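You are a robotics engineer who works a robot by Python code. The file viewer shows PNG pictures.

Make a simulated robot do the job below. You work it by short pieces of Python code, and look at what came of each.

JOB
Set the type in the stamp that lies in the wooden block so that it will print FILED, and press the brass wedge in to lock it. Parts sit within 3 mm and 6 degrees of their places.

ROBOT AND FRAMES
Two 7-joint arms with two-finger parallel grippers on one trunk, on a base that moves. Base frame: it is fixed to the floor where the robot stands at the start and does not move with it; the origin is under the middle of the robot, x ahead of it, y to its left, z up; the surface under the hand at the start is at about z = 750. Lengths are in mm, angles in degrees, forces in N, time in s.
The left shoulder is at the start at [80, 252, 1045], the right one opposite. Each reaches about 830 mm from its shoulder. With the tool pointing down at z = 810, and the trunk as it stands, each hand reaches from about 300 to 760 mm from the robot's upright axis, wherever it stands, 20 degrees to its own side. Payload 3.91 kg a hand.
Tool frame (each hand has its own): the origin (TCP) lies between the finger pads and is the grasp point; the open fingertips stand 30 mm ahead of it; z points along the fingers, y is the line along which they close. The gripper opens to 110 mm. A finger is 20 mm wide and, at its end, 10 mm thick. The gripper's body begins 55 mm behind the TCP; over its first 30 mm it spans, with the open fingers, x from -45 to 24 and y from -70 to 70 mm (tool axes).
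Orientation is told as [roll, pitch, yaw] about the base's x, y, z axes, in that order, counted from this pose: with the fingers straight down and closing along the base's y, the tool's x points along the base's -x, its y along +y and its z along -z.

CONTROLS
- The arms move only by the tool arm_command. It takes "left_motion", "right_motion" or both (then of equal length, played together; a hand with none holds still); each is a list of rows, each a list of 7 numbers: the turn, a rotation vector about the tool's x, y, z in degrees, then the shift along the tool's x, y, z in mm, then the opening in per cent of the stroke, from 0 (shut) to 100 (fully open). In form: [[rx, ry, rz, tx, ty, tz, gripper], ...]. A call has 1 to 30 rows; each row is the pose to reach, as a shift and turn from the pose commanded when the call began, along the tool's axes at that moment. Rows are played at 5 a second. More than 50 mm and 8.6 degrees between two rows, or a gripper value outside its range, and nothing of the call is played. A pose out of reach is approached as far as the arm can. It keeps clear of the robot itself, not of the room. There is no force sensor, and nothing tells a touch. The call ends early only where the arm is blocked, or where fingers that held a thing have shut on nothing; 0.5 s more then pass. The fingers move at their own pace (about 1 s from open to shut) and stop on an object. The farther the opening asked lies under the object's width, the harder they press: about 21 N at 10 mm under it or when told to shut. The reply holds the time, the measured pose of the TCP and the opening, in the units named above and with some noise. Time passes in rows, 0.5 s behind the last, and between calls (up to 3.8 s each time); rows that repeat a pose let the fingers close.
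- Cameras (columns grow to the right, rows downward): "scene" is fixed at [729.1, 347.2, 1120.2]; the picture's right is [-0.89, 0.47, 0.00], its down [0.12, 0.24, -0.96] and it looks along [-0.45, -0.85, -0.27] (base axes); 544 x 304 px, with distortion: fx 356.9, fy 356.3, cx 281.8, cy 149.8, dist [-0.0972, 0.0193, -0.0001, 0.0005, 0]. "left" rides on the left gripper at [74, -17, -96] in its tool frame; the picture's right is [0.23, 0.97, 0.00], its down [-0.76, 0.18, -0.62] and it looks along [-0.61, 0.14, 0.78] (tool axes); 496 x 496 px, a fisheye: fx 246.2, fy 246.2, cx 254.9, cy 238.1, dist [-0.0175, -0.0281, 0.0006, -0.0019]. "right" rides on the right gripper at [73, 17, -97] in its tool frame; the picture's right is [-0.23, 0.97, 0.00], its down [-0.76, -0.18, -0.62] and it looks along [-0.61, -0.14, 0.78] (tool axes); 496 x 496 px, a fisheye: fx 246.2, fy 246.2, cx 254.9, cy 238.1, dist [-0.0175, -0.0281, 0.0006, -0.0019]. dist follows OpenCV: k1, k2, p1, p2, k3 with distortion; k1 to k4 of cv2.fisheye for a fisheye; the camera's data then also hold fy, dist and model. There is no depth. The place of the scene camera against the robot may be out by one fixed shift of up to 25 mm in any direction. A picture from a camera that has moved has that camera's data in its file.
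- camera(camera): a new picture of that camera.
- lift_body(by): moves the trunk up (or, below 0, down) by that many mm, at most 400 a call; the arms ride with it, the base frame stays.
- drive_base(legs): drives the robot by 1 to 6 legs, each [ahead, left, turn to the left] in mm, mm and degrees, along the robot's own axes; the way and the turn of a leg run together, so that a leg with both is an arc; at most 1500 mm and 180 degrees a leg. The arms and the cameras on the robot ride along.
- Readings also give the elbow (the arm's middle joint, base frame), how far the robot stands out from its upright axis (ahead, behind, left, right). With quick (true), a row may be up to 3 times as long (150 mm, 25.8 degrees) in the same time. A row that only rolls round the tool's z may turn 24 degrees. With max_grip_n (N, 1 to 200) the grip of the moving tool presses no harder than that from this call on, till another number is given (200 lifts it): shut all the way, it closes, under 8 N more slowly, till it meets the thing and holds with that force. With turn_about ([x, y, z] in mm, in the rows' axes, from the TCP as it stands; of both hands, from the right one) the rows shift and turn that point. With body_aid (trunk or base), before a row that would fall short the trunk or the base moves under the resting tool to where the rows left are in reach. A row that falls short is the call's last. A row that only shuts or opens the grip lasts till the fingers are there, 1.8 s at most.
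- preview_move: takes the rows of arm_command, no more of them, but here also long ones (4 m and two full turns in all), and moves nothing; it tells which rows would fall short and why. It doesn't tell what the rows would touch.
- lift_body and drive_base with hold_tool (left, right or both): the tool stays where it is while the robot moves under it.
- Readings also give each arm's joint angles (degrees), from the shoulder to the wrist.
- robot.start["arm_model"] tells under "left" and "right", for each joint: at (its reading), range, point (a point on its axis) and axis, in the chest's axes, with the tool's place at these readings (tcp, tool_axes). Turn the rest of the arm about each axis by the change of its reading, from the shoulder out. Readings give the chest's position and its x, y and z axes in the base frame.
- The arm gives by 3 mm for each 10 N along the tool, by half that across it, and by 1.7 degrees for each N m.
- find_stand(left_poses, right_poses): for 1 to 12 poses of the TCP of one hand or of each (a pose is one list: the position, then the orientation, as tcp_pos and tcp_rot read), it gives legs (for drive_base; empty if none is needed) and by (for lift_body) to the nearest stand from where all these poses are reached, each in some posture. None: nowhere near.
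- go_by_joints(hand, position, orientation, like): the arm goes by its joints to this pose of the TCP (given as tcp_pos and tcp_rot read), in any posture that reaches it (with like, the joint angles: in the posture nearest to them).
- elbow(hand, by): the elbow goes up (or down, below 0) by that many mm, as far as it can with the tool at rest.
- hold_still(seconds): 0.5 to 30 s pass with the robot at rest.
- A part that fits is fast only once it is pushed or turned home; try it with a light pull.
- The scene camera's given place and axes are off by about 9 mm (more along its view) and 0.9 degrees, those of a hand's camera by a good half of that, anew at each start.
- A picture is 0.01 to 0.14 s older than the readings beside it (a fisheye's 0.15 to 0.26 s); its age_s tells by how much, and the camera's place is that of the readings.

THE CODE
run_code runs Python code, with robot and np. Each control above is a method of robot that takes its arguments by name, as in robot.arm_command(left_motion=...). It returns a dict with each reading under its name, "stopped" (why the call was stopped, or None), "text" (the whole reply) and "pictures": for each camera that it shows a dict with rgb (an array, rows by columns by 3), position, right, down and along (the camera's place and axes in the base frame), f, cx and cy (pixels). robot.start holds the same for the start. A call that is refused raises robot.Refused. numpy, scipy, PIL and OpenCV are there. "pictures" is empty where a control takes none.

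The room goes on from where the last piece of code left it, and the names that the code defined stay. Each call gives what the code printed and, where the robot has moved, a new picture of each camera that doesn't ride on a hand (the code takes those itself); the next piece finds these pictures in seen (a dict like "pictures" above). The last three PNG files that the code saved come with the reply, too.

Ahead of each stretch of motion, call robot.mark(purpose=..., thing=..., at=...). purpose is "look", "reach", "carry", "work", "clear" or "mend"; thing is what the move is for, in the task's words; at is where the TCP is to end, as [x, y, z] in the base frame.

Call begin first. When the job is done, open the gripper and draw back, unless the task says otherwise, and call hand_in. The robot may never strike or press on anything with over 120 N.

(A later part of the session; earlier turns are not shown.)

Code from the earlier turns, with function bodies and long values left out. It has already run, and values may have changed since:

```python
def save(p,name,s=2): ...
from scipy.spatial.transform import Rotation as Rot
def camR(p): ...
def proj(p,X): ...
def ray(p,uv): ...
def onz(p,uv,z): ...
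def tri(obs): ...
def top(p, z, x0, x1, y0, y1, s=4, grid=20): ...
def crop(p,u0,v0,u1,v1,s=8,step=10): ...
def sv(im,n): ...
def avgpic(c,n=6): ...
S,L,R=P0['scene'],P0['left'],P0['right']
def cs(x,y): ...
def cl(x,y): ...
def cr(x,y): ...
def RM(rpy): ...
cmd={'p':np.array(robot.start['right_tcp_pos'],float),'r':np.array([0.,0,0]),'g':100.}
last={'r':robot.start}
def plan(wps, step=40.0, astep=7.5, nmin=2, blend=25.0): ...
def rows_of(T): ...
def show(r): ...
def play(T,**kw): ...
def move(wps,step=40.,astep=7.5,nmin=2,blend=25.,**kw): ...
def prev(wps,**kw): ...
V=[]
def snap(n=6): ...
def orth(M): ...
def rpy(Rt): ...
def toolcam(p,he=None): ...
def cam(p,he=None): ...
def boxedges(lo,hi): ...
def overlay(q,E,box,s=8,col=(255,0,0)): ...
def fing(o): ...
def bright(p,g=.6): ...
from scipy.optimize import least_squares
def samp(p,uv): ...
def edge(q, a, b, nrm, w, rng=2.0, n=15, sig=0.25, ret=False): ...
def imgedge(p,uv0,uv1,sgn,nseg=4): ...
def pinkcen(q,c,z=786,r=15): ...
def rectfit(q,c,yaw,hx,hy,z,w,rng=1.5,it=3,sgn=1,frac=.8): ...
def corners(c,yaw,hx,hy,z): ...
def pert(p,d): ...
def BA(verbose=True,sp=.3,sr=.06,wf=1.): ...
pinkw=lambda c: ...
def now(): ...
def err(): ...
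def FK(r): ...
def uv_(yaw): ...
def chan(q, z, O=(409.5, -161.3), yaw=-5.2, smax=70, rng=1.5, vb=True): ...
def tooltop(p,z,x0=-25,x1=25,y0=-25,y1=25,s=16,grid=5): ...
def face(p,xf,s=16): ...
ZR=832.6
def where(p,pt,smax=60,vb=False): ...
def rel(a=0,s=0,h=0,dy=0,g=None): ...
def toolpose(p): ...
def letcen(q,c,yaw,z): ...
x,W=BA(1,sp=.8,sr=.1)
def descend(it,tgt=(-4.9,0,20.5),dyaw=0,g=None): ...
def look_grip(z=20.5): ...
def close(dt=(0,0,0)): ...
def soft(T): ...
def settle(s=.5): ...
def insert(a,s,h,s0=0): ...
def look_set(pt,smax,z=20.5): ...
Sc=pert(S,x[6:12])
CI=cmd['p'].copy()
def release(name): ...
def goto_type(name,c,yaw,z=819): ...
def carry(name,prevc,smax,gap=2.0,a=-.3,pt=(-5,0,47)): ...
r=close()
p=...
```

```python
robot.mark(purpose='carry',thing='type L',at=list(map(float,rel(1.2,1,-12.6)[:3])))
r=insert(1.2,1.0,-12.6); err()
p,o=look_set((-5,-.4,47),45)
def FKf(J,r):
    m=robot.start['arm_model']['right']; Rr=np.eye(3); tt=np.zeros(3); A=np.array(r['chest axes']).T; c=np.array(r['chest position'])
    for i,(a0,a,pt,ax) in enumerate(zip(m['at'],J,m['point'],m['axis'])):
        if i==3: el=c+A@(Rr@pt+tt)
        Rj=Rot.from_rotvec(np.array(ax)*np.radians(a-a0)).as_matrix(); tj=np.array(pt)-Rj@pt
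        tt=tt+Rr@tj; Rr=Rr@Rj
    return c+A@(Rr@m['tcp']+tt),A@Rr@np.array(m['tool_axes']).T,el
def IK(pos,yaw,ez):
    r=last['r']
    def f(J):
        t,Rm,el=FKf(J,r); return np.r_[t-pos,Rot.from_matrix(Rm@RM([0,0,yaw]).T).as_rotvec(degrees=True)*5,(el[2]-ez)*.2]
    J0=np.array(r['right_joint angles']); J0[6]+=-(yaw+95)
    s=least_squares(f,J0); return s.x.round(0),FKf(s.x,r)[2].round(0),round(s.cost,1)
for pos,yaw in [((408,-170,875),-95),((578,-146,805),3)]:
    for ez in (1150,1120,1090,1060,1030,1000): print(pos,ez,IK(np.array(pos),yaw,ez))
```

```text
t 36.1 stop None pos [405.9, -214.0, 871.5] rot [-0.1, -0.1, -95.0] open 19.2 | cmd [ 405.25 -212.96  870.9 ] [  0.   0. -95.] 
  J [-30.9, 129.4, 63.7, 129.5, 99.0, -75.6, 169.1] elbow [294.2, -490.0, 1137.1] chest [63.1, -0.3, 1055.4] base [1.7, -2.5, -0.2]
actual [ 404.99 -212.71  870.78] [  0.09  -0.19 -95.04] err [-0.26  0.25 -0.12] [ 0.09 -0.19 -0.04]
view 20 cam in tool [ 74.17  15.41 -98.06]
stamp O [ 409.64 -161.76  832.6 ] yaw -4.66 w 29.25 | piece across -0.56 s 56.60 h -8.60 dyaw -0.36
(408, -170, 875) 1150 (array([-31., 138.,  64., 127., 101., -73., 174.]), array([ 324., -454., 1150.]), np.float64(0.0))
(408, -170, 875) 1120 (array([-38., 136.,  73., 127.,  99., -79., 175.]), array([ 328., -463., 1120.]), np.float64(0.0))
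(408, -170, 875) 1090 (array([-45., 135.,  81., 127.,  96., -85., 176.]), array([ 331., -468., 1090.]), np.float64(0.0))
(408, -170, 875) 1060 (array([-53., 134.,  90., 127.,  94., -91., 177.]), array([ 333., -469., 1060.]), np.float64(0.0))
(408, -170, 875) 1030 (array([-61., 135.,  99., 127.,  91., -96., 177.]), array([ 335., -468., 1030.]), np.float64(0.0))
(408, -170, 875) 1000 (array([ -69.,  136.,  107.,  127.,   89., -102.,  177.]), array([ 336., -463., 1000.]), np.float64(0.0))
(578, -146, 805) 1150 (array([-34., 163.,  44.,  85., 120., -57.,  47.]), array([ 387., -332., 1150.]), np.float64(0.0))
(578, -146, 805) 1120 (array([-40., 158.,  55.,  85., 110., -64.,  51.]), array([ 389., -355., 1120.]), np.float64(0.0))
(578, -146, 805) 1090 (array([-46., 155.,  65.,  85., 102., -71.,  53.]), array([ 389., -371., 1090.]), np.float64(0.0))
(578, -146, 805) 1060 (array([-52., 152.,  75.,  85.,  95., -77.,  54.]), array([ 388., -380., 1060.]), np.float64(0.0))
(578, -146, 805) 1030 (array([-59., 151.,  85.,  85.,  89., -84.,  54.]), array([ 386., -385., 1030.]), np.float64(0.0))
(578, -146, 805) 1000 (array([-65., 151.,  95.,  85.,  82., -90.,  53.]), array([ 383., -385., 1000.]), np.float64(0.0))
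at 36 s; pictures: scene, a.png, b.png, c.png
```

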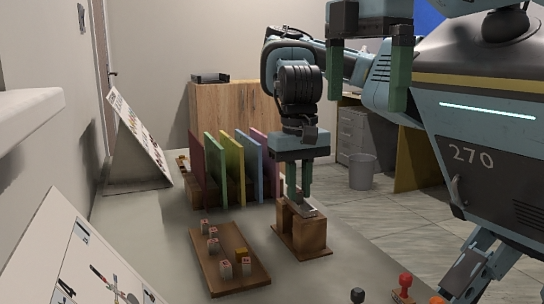

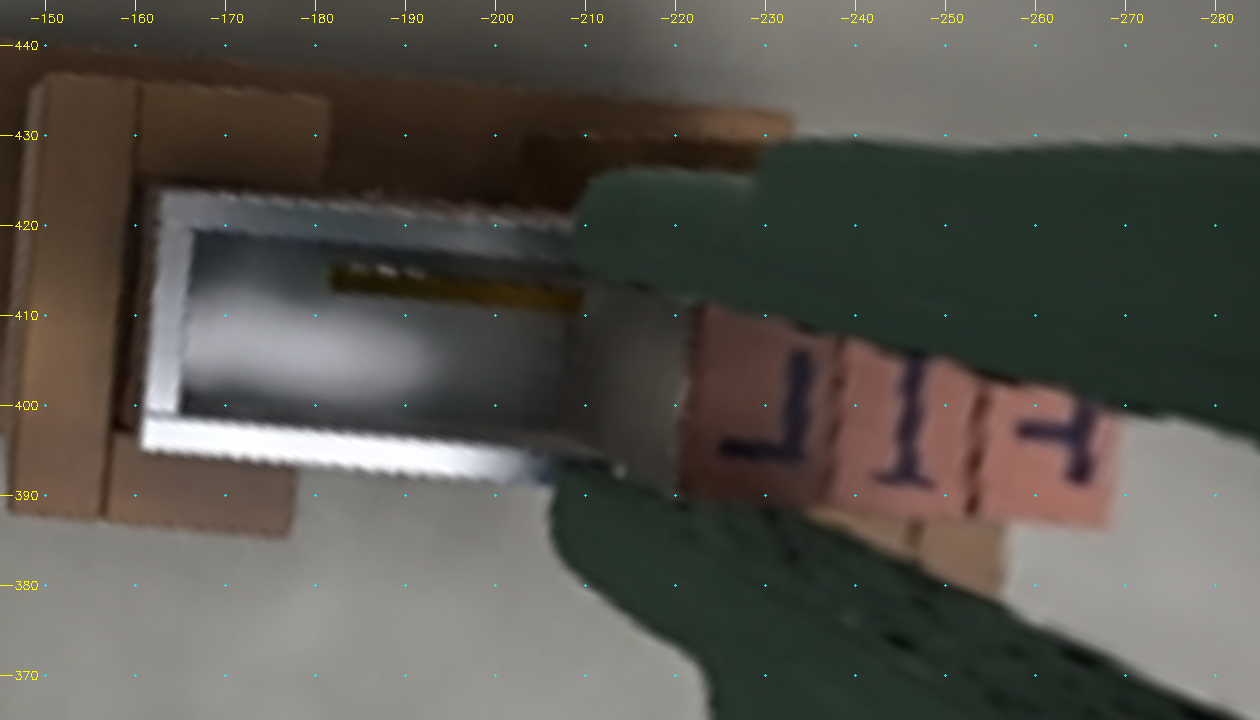

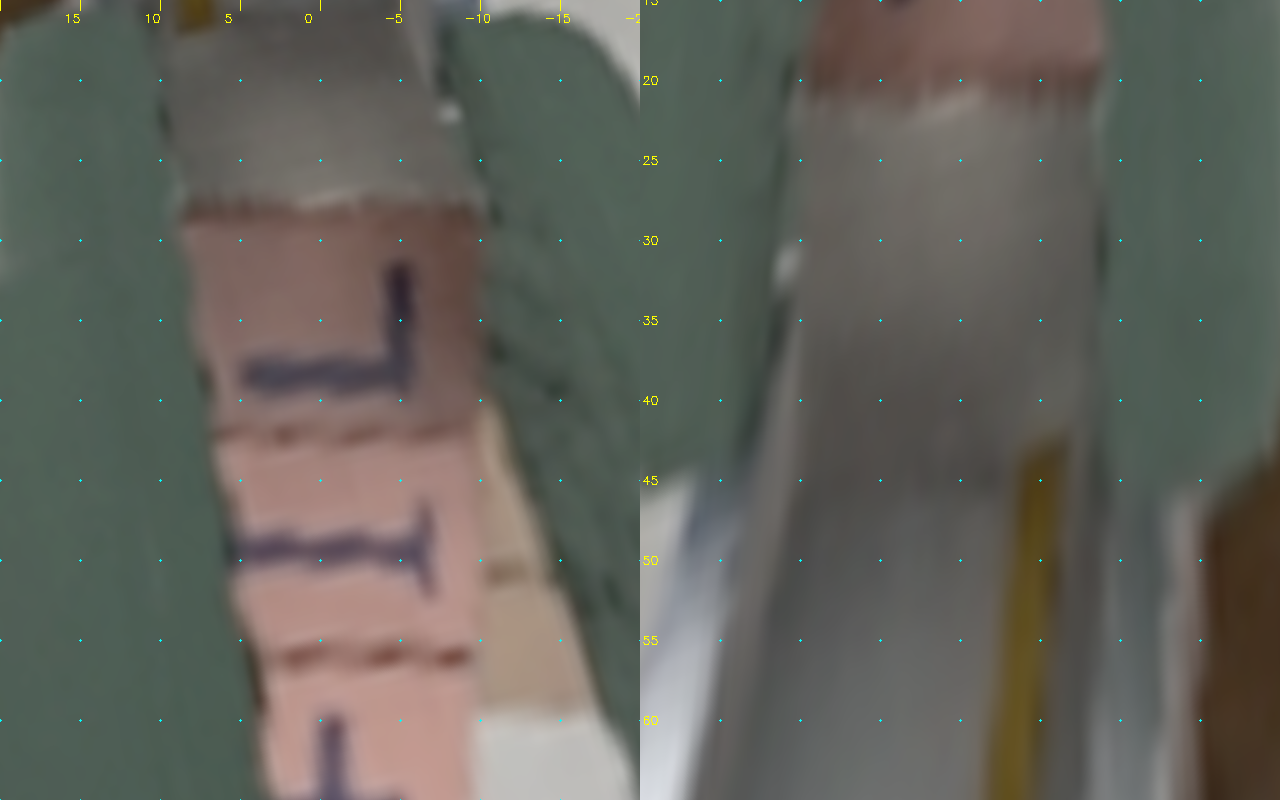

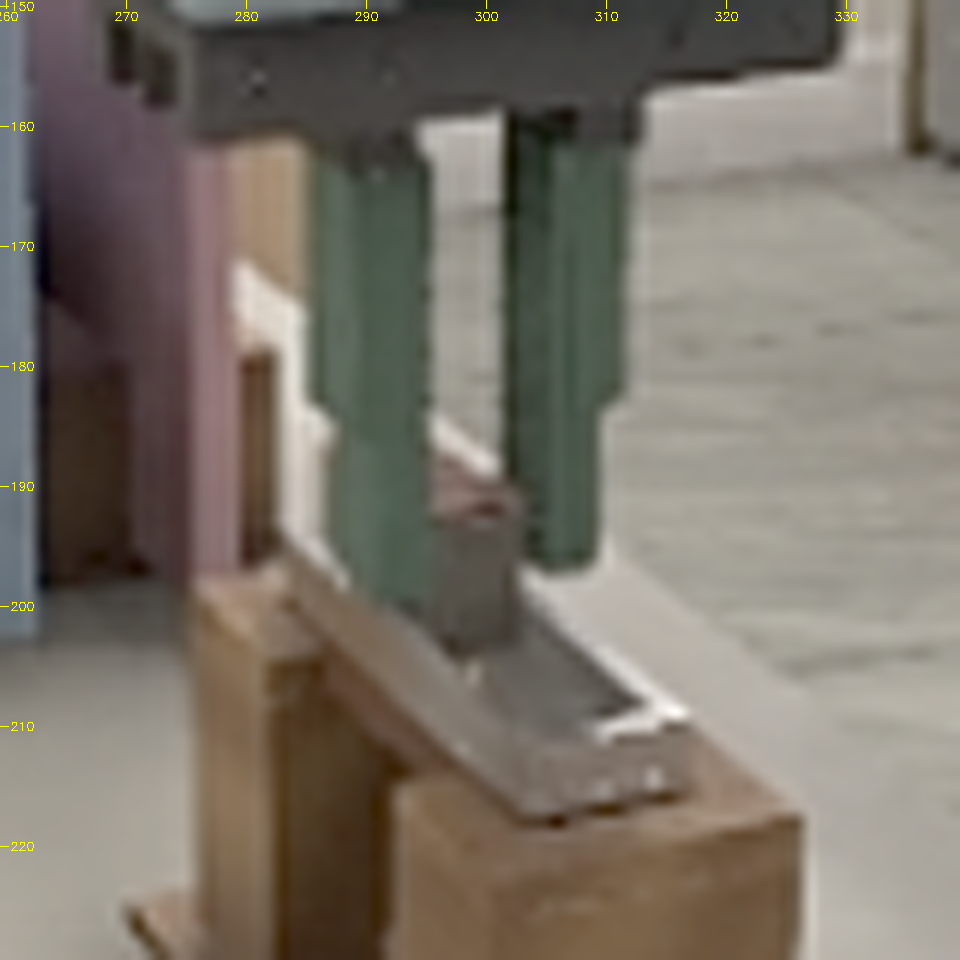

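```python
CL=cmd['p'].copy()
print(IK(np.array((578,-146-85,805)),3,1080),IK(np.array((408,-170-85,875)),-95,1120),IK(np.array((560,-268-85,805)),0,1080))
release('type L')
r=play(np.array([rel(0,0,8),rel(0,-.3,22),rel(0,-.5,32)]))
b0=np.array(r['robot x, y, heading'])
robot.mark(purpose='reach',thing='type E',at=[578,-145.8,819])
r=robot.drive_base(legs=[[0,85,0]]); last['r']=r; print(r['text'])
b1=np.array(r['robot x, y, heading']); dth=b1[2]-b0[2]
Rz=Rot.from_euler('z',dth,degrees=True).as_matrix()
cmd['p']=np.r_[b1[:2],0]+Rz@(cmd['p']-np.r_[b0[:2],0]); cmd['r'][2]+=dth
err(); p=snap(); print(cmd)
sv(top(cam(p),ZR+18,365,445,-285,-145,9,10),'a.png'); save(bright(p,.8),'b.png',2)
```

```text
(array([-47., 143.,  67.,  88.,  99., -73.,  45.]), array([ 359., -432., 1080.]), np.float64(0.0)) (array([-30., 122.,  64., 129.,  98., -79., 162.]), array([ 263., -522., 1120.]), np.float64(0.0)) (array([-44., 128.,  63.,  91.,  98., -73.,  35.]), array([ 302., -499., 1080.]), np.float64(0.0))
t 36.7 stop None pos [405.8, -214.0, 871.2] rot [-0.1, -0.1, -95.0] open 27.1 | cmd [ 405.25 -212.96  871.2 ] [  0.   0. -95.] 
  J [-30.9, 129.4, 63.7, 129.6, 99.0, -75.6, 169.1] elbow [294.2, -490.0, 1137.1] chest [63.1, -0.3, 1055.4] base [1.7, -2.5, -0.2]
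t 37.8 stop None pos [405.7, -211.0, 903.4] rot [-0.1, -0.1, -95.0] open 27.1 | cmd [ 405.29 -212.46  903.2 ] [  0.   0. -95.] 
  J [-28.2, 129.3, 67.0, 128.7, 103.8, -79.1, 168.1] elbow [291.8, -490.7, 1142.2] chest [63.1, -0.3, 1055.9] base [1.7, -2.5, -0.2]
time_s: 39.5
left_tcp_pos: [432.6, 79.2, 1079.6]
left_tcp_rot: [0.0, -0.1, 0.0]
left_opening: 109.9
left_joint angles: [141.3, 9.3, -71.6, 90.9, -70.7, 110.0, -92.0]
left_elbow: [395.5, 361.6, 1156.7]
right_tcp_pos: [405.2, -126.0, 901.9]
right_tcp_rot: [-0.1, -0.1, -95.0]
right_opening: 27.1
right_joint angles: [-28.2, 129.3, 67.0, 128.7, 103.7, -79.1, 168.1]
right_elbow: [289.9, -408.3, 1146.6]
trunk travel left (down, up): [-305.0, 209.0]
robot x, y, heading: [-0.0, 86.6, -0.1]
stands out: [487.0, 315.0, 344.0, 565.0]
chest position: [63.7, 84.7, 1055.7]
chest axes: [[0.8356, -0.0001, -0.5494], [-0.0001, 1.0, -0.0003], [0.5494, 0.0003, 0.8356]]
actual [ 405.48 -127.12  902.46] [  0.07  -0.24 -95.02] err [ 1.52 -4.46 -0.74] [ 0.07 -0.24 -0.12]
view 21 cam in tool [ 71.98  16.8  -99.26]
{'p': array([ 403.96044255, -122.65718599,  903.2       ]), 'r': array([  0. ,   0. , -94.9]), 'g': np.float64(24.545454545454543)}
at 40 s; pictures: scene, a.png, b.png
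```

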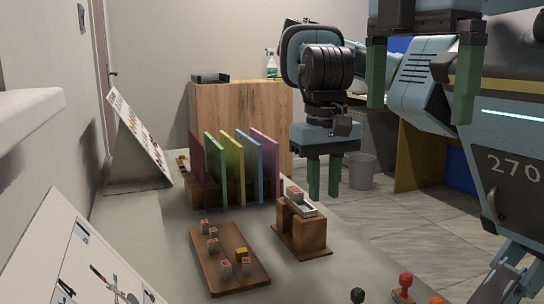

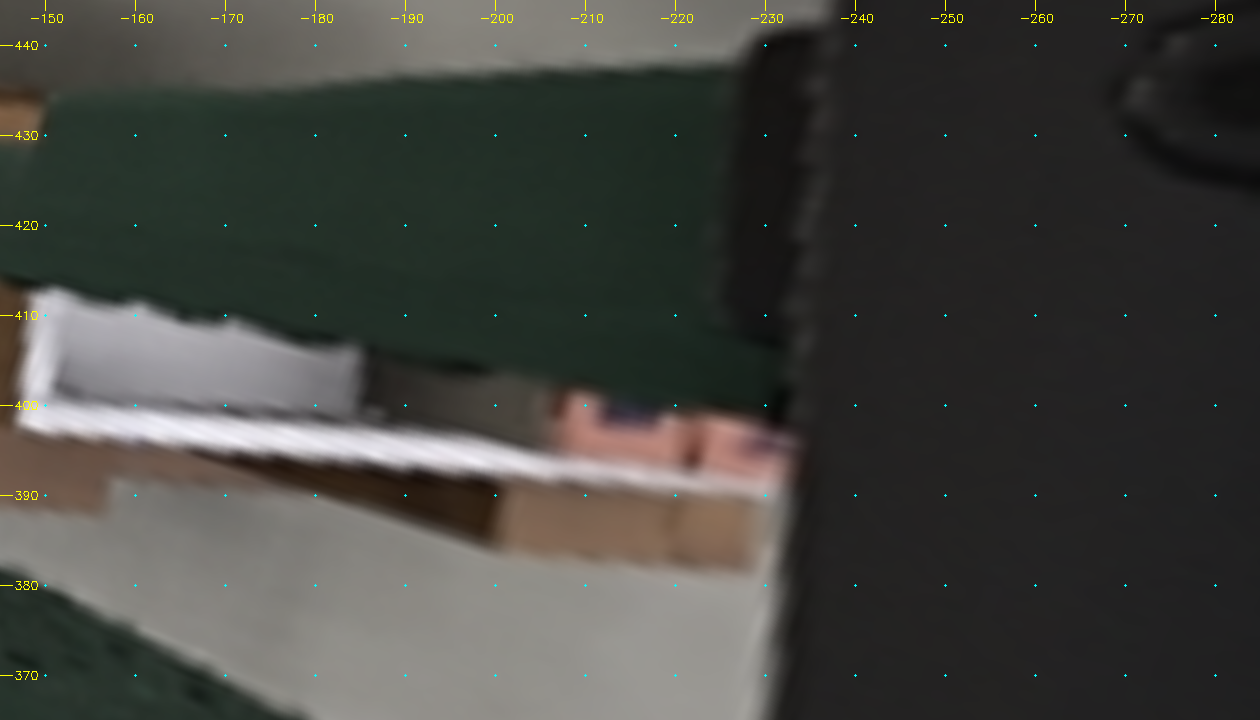

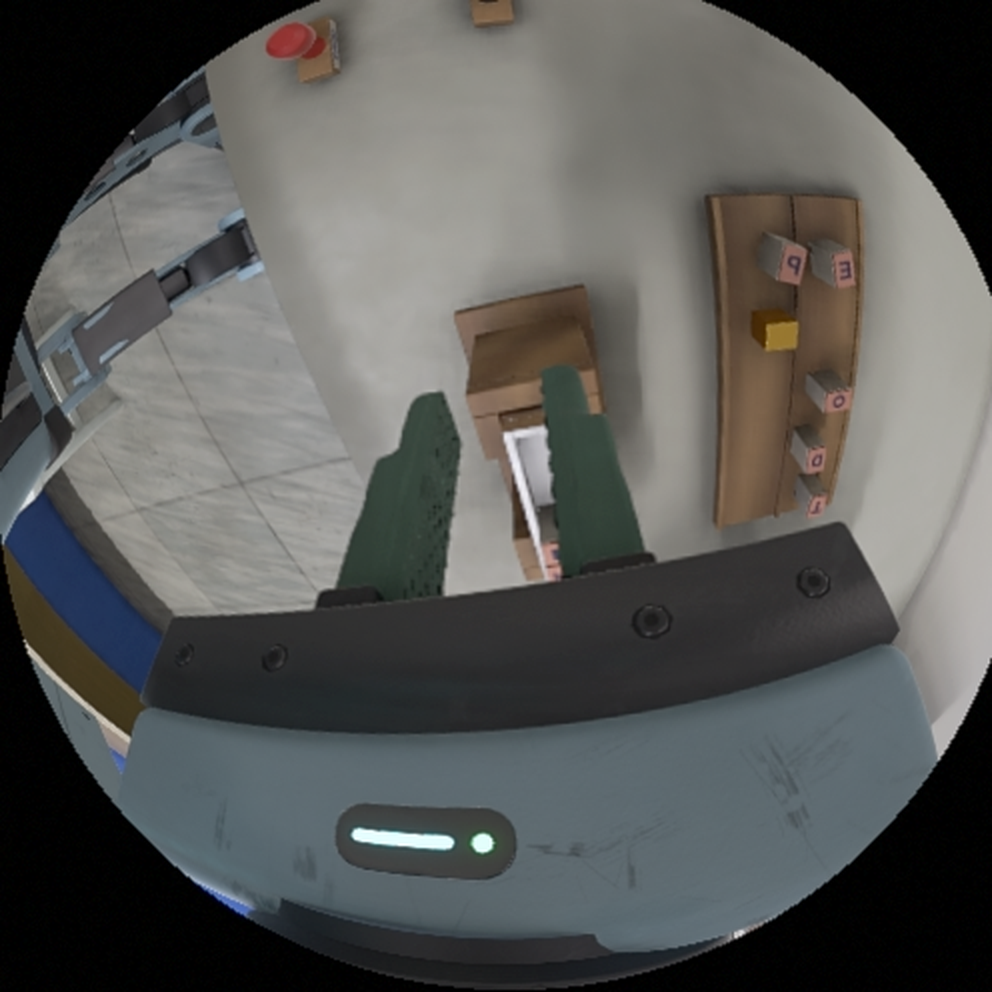

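```python
cmd['p']=np.array([405.5,-127.4,903.0]); cmd['r'][2]=-95.
V[21]['cp']=cmd['p'].copy(); V[21]['cr']=cmd['r'].copy()
print(letcen(cam(V[21]),(582.5,-145.3),3,785))
yaw=3.; ex,ey=uv_(yaw); g=np.r_[582.5,-145.2,819]-ex*4.9
robot.mark(purpose='reach',thing='type E',at=list(map(float,g)))
T=soft(plan([(510,-139,892,-33,27),(g[0],g[1],850,yaw,27),(*g,yaw,27)],step=30,astep=8,blend=14))
r=play(T); settle(); err(); p=snap()
sv(np.hstack([tooltop(bright(p),34.5)[:,80:-80],face(bright(p),2)[160:]]),'b.png'); save(bright(p,.8),'a.png',2)
print('letter in tool',letcen(toolcam(p),(-4.9,0),0,34.5))
```

```text
(array([ 583.48956031, -145.12549326,  785.        ]), array([ 582.68925872, -145.0898069 ]))
t 43.2 stop None pos [578.1, -145.9, 818.8] rot [0.2, 0.0, 3.1] open 27.1 | cmd [ 577.61 -145.46  819.  ] [0. 0. 3.] 
  J [-46.5, 142.0, 69.4, 89.0, 98.4, -75.8, 45.4] elbow [356.6, -348.0, 1079.4] chest [64.7, 84.7, 1051.2] base [-0.0, 86.9, -0.1]
actual [ 577.46 -144.38  817.79] [ 0.15 -0.21  3.09] err [-0.14  1.08 -1.21] [ 0.15 -0.21  0.09]
view 22 cam in tool [ 73.74  18.15 -97.54]
letter in tool (array([-6.49090824, -0.40180758, 34.5       ]), array([-5.7, -0.2]))
at 44 s; pictures: scene, b.png, a.png
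```

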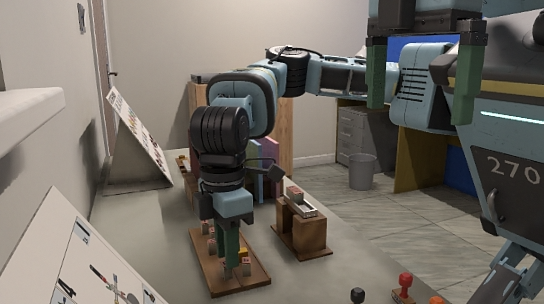

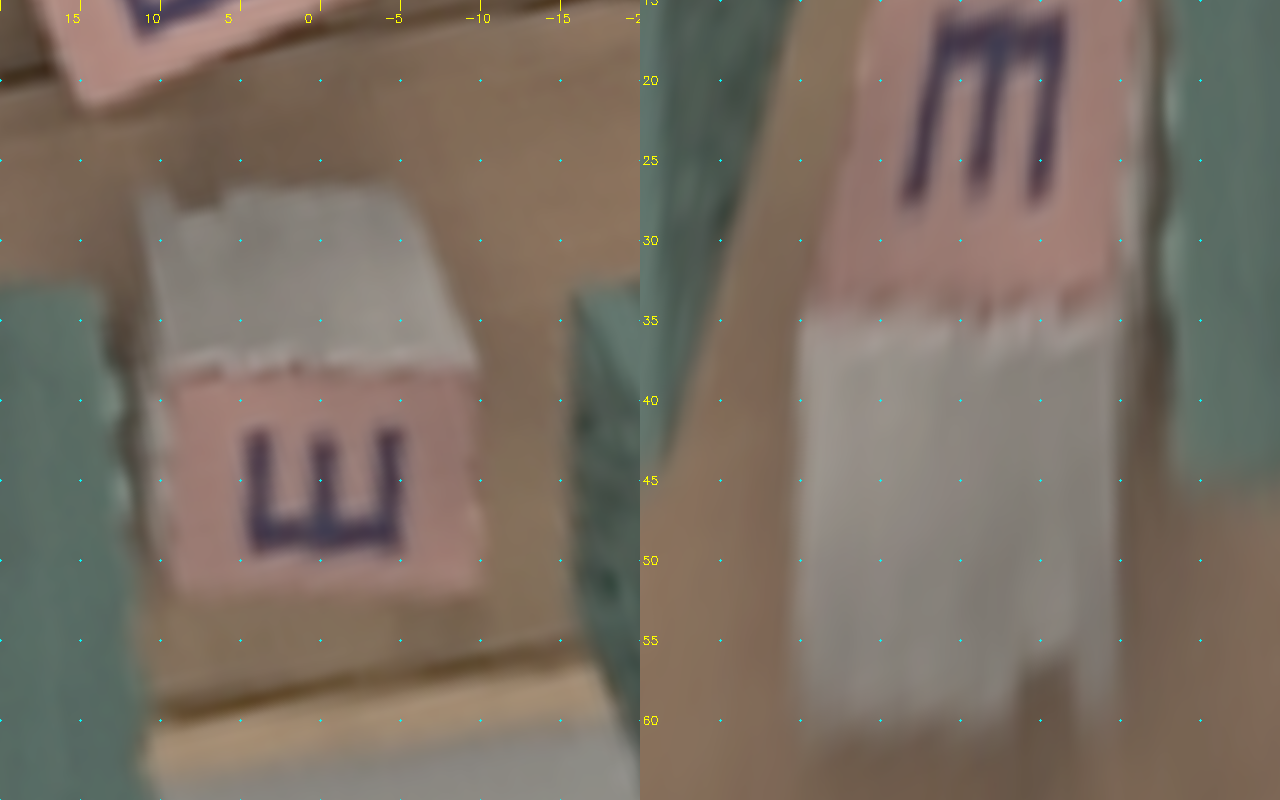

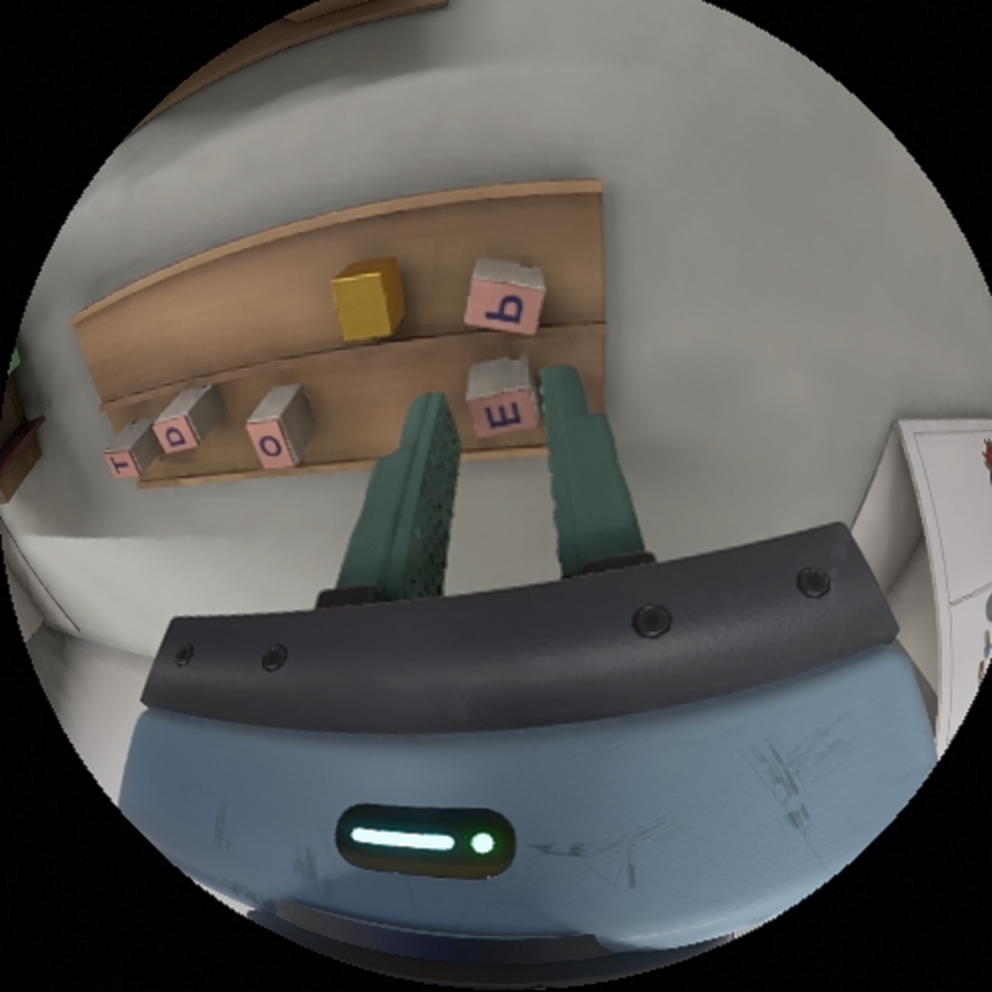

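```python
robot.mark(purpose='reach',thing='type E',at=[578,-145.6,805])
r=descend((-5.3,-.2,34.3),dyaw=0)
r=close(); p=look_grip()
if 17<r['right_opening']<21:
    p,o=carry('type E',CL,33,gap=2.3,a=-.2)
```

```text
t 45.1 stop None pos [577.3, -145.0, 804.3] rot [0.2, 0.0, 3.1] open 27.1 | cmd [ 578.02 -145.64  805.2 ] [0. 0. 3.] 
  J [-47.7, 142.3, 68.7, 88.7, 97.6, -74.3, 45.6] elbow [357.7, -347.2, 1074.1] chest [64.8, 84.7, 1051.2] base [-0.0, 86.9, -0.1]
t 45.7 stop None pos [577.3, -145.1, 804.2] rot [0.2, 0.0, 3.1] open 18.9 | cmd [ 578.02 -145.64  805.2 ] [0. 0. 3.] 
  J [-47.7, 142.3, 68.7, 88.7, 97.6, -74.3, 45.6] elbow [357.7, -347.2, 1074.1] chest [64.8, 84.7, 1051.2] base [-0.0, 86.9, -0.1]
view 23 cam in tool [ 71.73  16.54 -97.84]
[[ 460.1 -180.4  903.1    0.     0.   -67.4    0. ]
 [ 444.6 -184.8  903.7    0.     0.   -75.4    0. ]
 [ 429.2 -189.2  904.2    0.     0.   -83.3    0. ]
 [ 413.7 -193.7  904.1    0.     0.   -91.3    0. ]
 [ 406.5 -196.3  892.8    0.     0.   -95.     0. ]
 [ 406.5 -196.6  886.7    0.     0.   -95.     0. ]
 [ 406.5 -196.7  884.2    0.     0.   -95.     0. ]
 [ 406.5 -196.7  883.5    0.     0.   -95.     0. ]]
t 49.6 stop None pos [406.4, -194.9, 882.7] rot [0.1, -0.1, -94.8] open 18.9 | cmd [ 406.47 -196.7   883.5 ] [  0.   0. -95.] 
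  J [-28.4, 117.0, 63.4, 129.2, 98.9, -81.6, 157.4] elbow [237.9, -452.9, 1113.7] chest [63.6, 84.8, 1054.6] base [-0.0, 86.9, -0.1]
actual [ 406.49 -197.13  882.92] [  0.04  -0.28 -94.87] err [ 0.02 -0.42 -0.58] [ 0.04 -0.28  0.13]
view 24 cam in tool [ 70.89  17.09 -98.79]
stamp O [ 408.44 -162.96  832.6 ] yaw -5.07 w 29.35 | piece across 1.05 s 38.60 h 3.63 dyaw 0.17
at 50 s; pictures: scene, a.png, b.png, c.png
```

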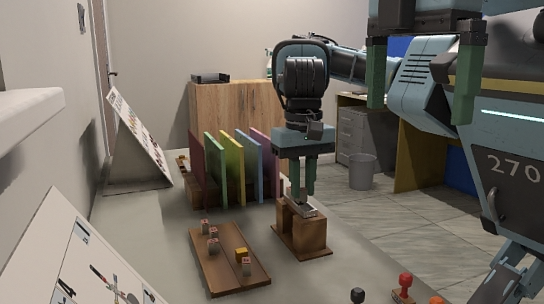

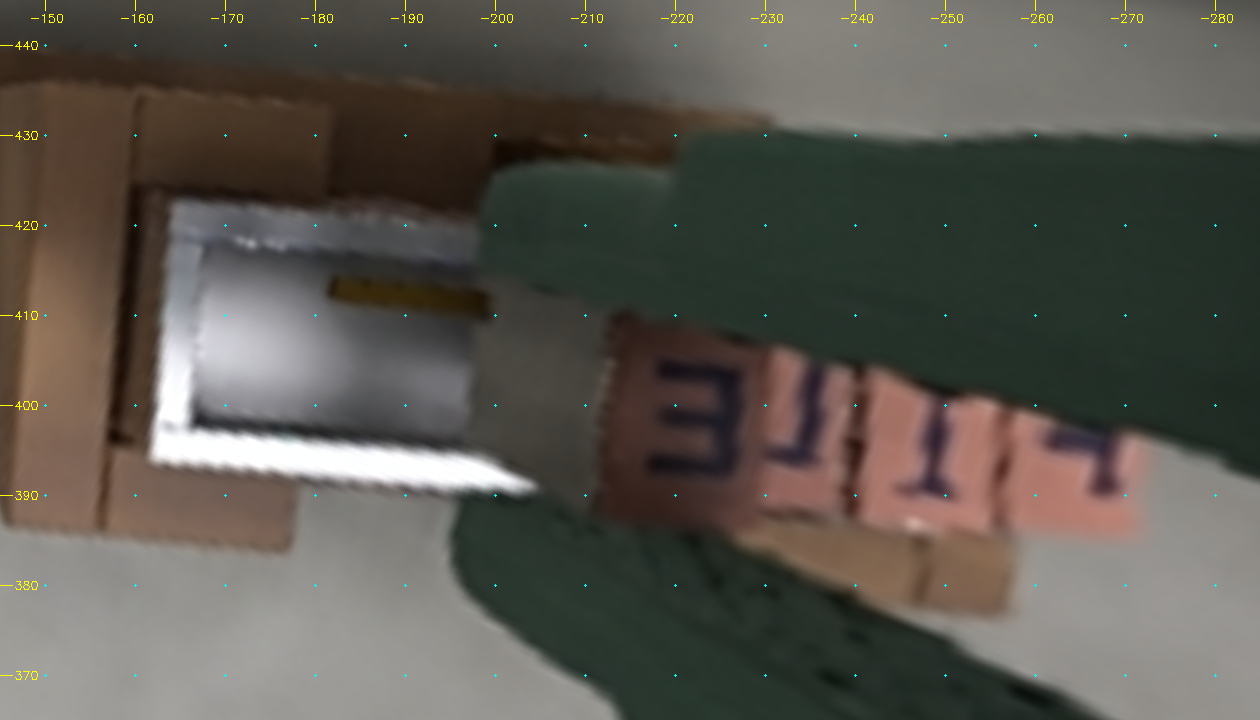

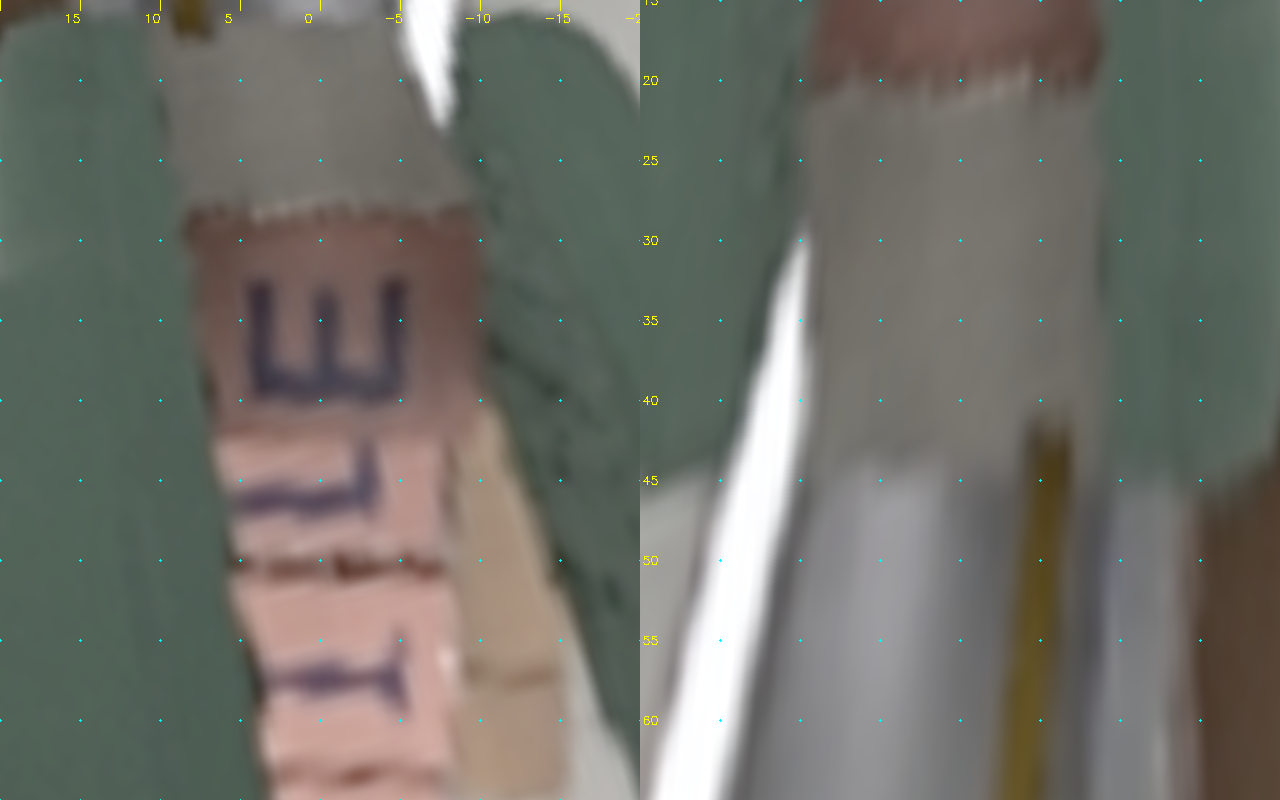

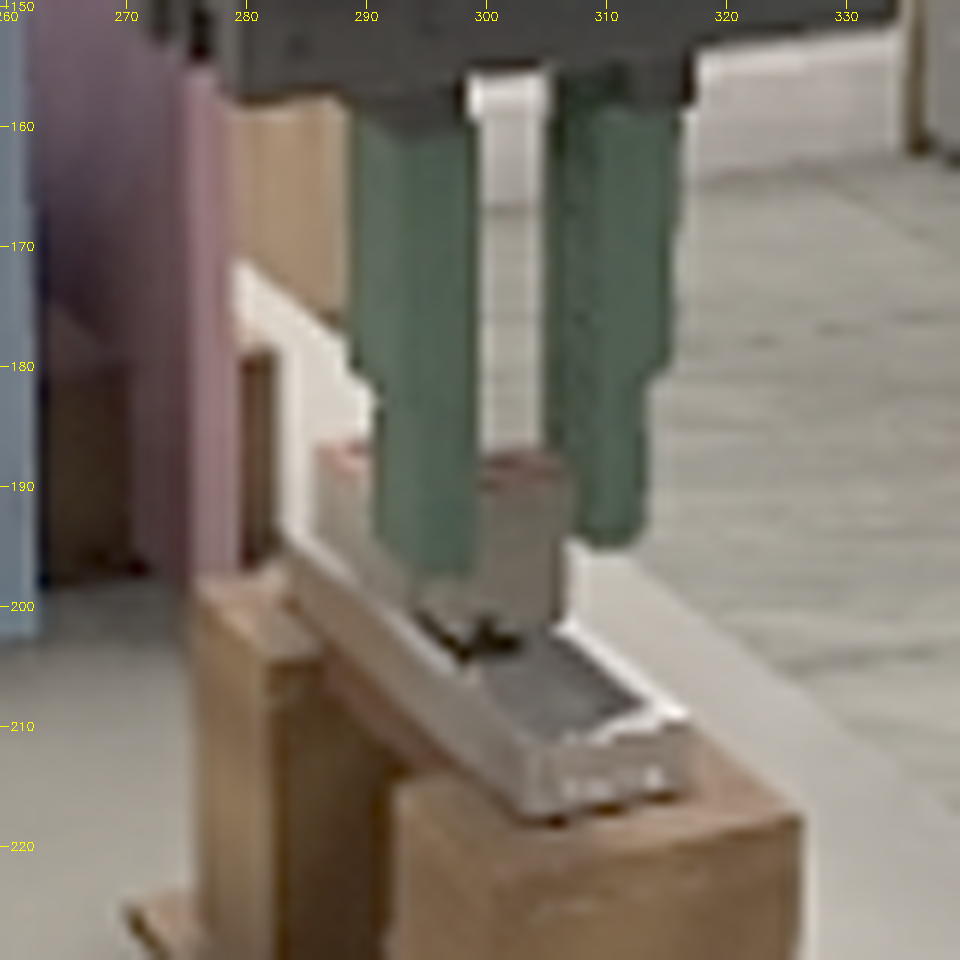

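```python
robot.mark(purpose='carry',thing='type E',at=list(map(float,rel(-1,3.5,-12.5)[:3])))
r=insert(-.9,3.5,-12.5,s0=2.0); err()
p,o=look_set((-5.4,-.3,47),33)
```

```text
t 51.9 stop None pos [404.2, -199.1, 871.9] rot [0.1, -0.2, -94.9] open 18.9 | cmd [ 405.27 -200.11  871.  ] [  0.   0. -95.] 
  J [-29.3, 116.1, 62.1, 129.9, 96.9, -80.3, 157.4] elbow [239.2, -460.1, 1109.9] chest [63.8, 84.9, 1054.6] base [-0.0, 86.9, -0.1]
actual [ 405.95 -200.19  869.33] [  0.19  -0.25 -94.88] err [ 0.68 -0.08 -1.67] [ 0.19 -0.25  0.12]
view 25 cam in tool [ 71.98  18.36 -96.22]
stamp O [ 408.64 -163.03  832.6 ] yaw -4.07 w 29.28 | piece across -1.13 s 42.55 h -8.74 dyaw -0.87
at 52 s; pictures: scene, a.png, b.png, c.png
```

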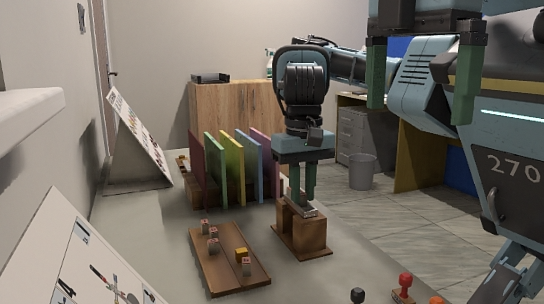

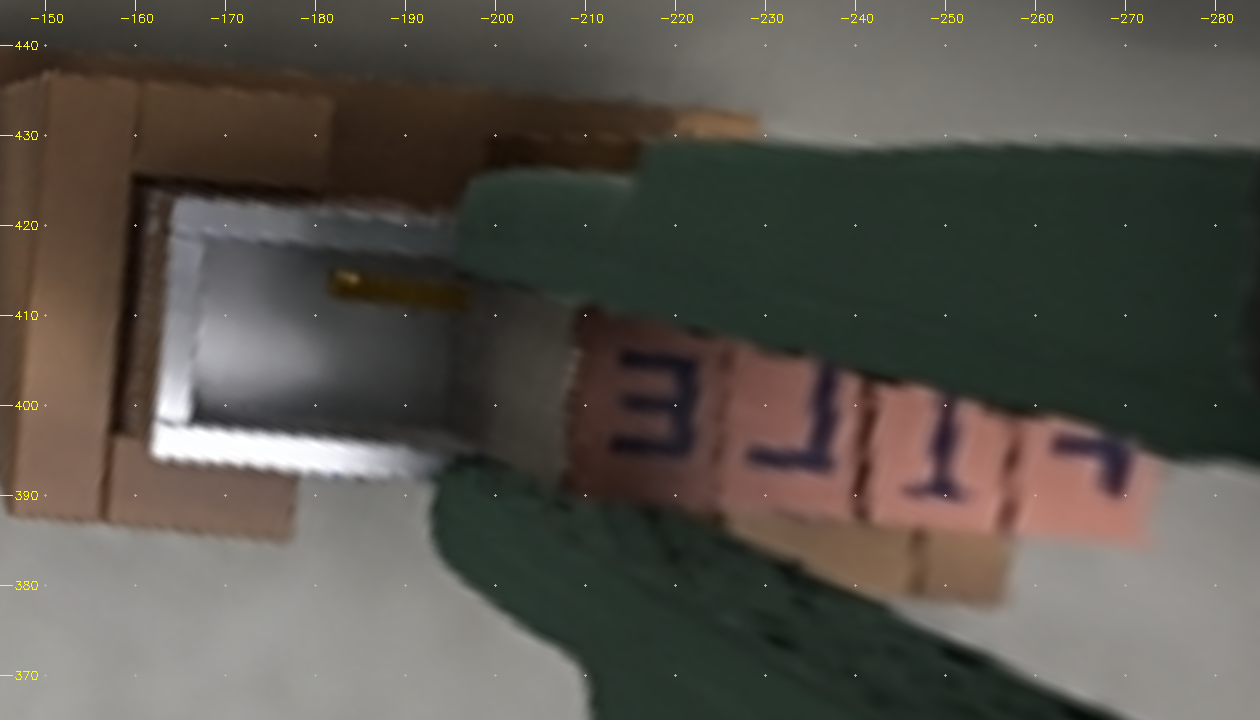

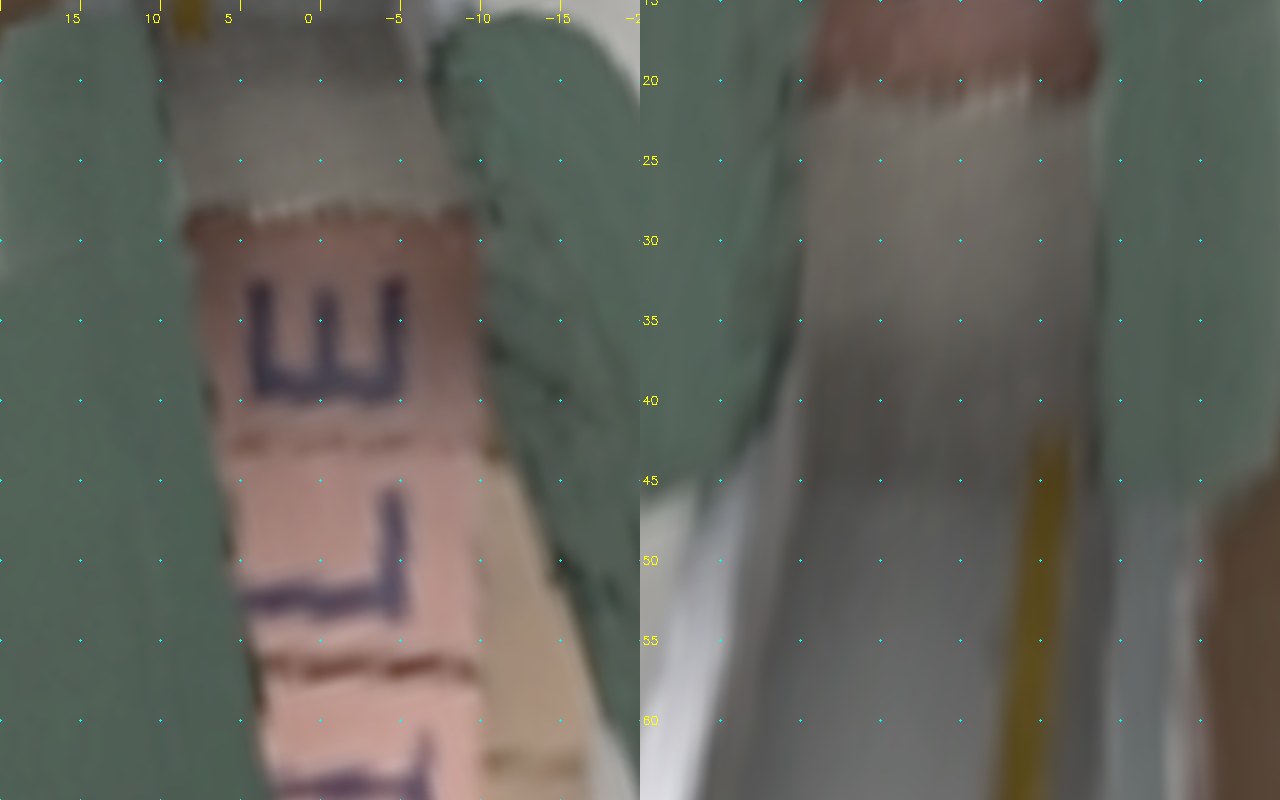

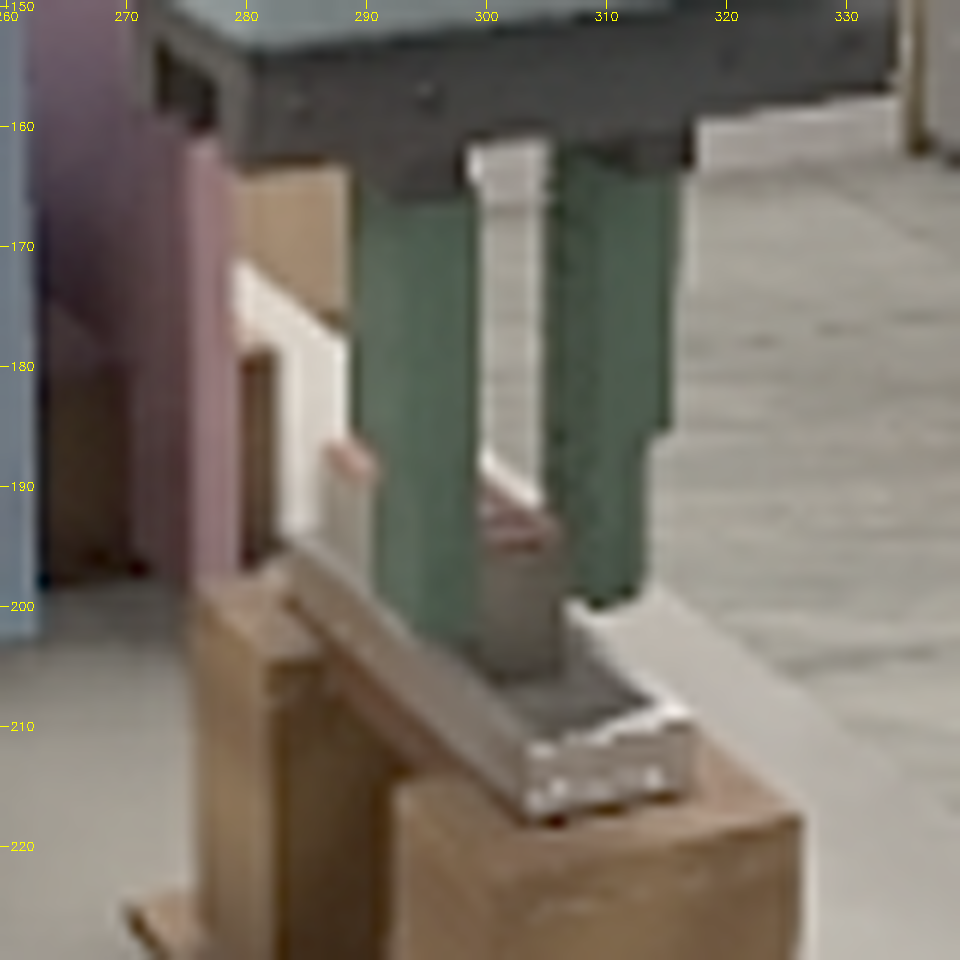

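```python
CE=cmd['p'].copy()
release('type E')
p=goto_type('type D',(565,-267.6),-.5)
```

```text
t 52.5 stop None pos [404.0, -199.3, 871.8] rot [0.0, -0.2, -94.9] open 26.8 | cmd [ 405.27 -200.11  871.3 ] [  0.   0. -95.] 
  J [-29.2, 116.1, 62.0, 129.9, 96.9, -80.3, 157.4] elbow [236.8, -454.8, 1110.0] chest [63.6, 84.8, 1054.6] base [-0.0, 86.9, -0.1]
[[ 405.3 -199.9  882.6    0.     0.   -95.    24.5]
 [ 410.3 -201.9  900.     0.     0.   -91.8   24.5]
 [ 422.1 -207.   900.8    0.     0.   -84.2   24.5]
 [ 433.8 -212.2  899.9    0.     0.   -76.7   24.5]
 [ 445.6 -217.4  899.1    0.     0.   -69.2   24.5]
 [ 457.4 -222.6  898.2    0.     0.   -61.6   24.5]
 [ 469.2 -227.8  897.3    0.     0.   -54.1   24.5]
 [ 480.9 -233.   896.5    0.     0.   -46.6   24.5]
 [ 492.7 -238.2  895.5    0.     0.   -39.    24.5]
 [ 505.1 -243.6  891.4    0.     0.   -31.5   24.5]
 [ 518.3 -249.4  881.9    0.     0.   -24.    24.5]
 [ 531.7 -255.2  871.7    0.     0.   -16.4   24.5]
 [ 545.1 -261.   861.4    0.     0.    -8.9   24.5]
 [ 558.3 -266.8  847.     0.     0.    -1.5   24.5]
 [ 560.1 -267.6  828.4    0.     0.    -0.5   24.5]
 [ 560.1 -267.6  822.3    0.     0.    -0.5   24.5]
 [ 560.1 -267.6  819.8    0.     0.    -0.5   24.5]
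 [ 560.1 -267.6  819.     0.     0.    -0.5   24.5]]
t 56.3 stop None pos [558.8, -265.9, 819.5] rot [-0.3, 0.0, -0.6] open 26.8 | cmd [ 560.1  -267.56  819.  ] [ 0.   0.  -0.5] 
  J [-44.0, 127.2, 65.4, 91.2, 97.3, -75.8, 36.5] elbow [296.9, -412.7, 1082.7] chest [63.9, 85.3, 1055.1] base [-0.0, 86.9, -0.1]
actual [ 559.31 -266.51  819.45] [-0.28 -0.15 -0.58] err [-0.79  1.04  0.45] [-0.28 -0.15 -0.08]
view 26 cam in tool [ 72.48  15.93 -98.58]
letter in tool (array([-6.53931894, -1.37727422, 34.5       ]), array([-6.2, -1.4]))
at 57 s; pictures: scene, b.png, a.png, c.png
```

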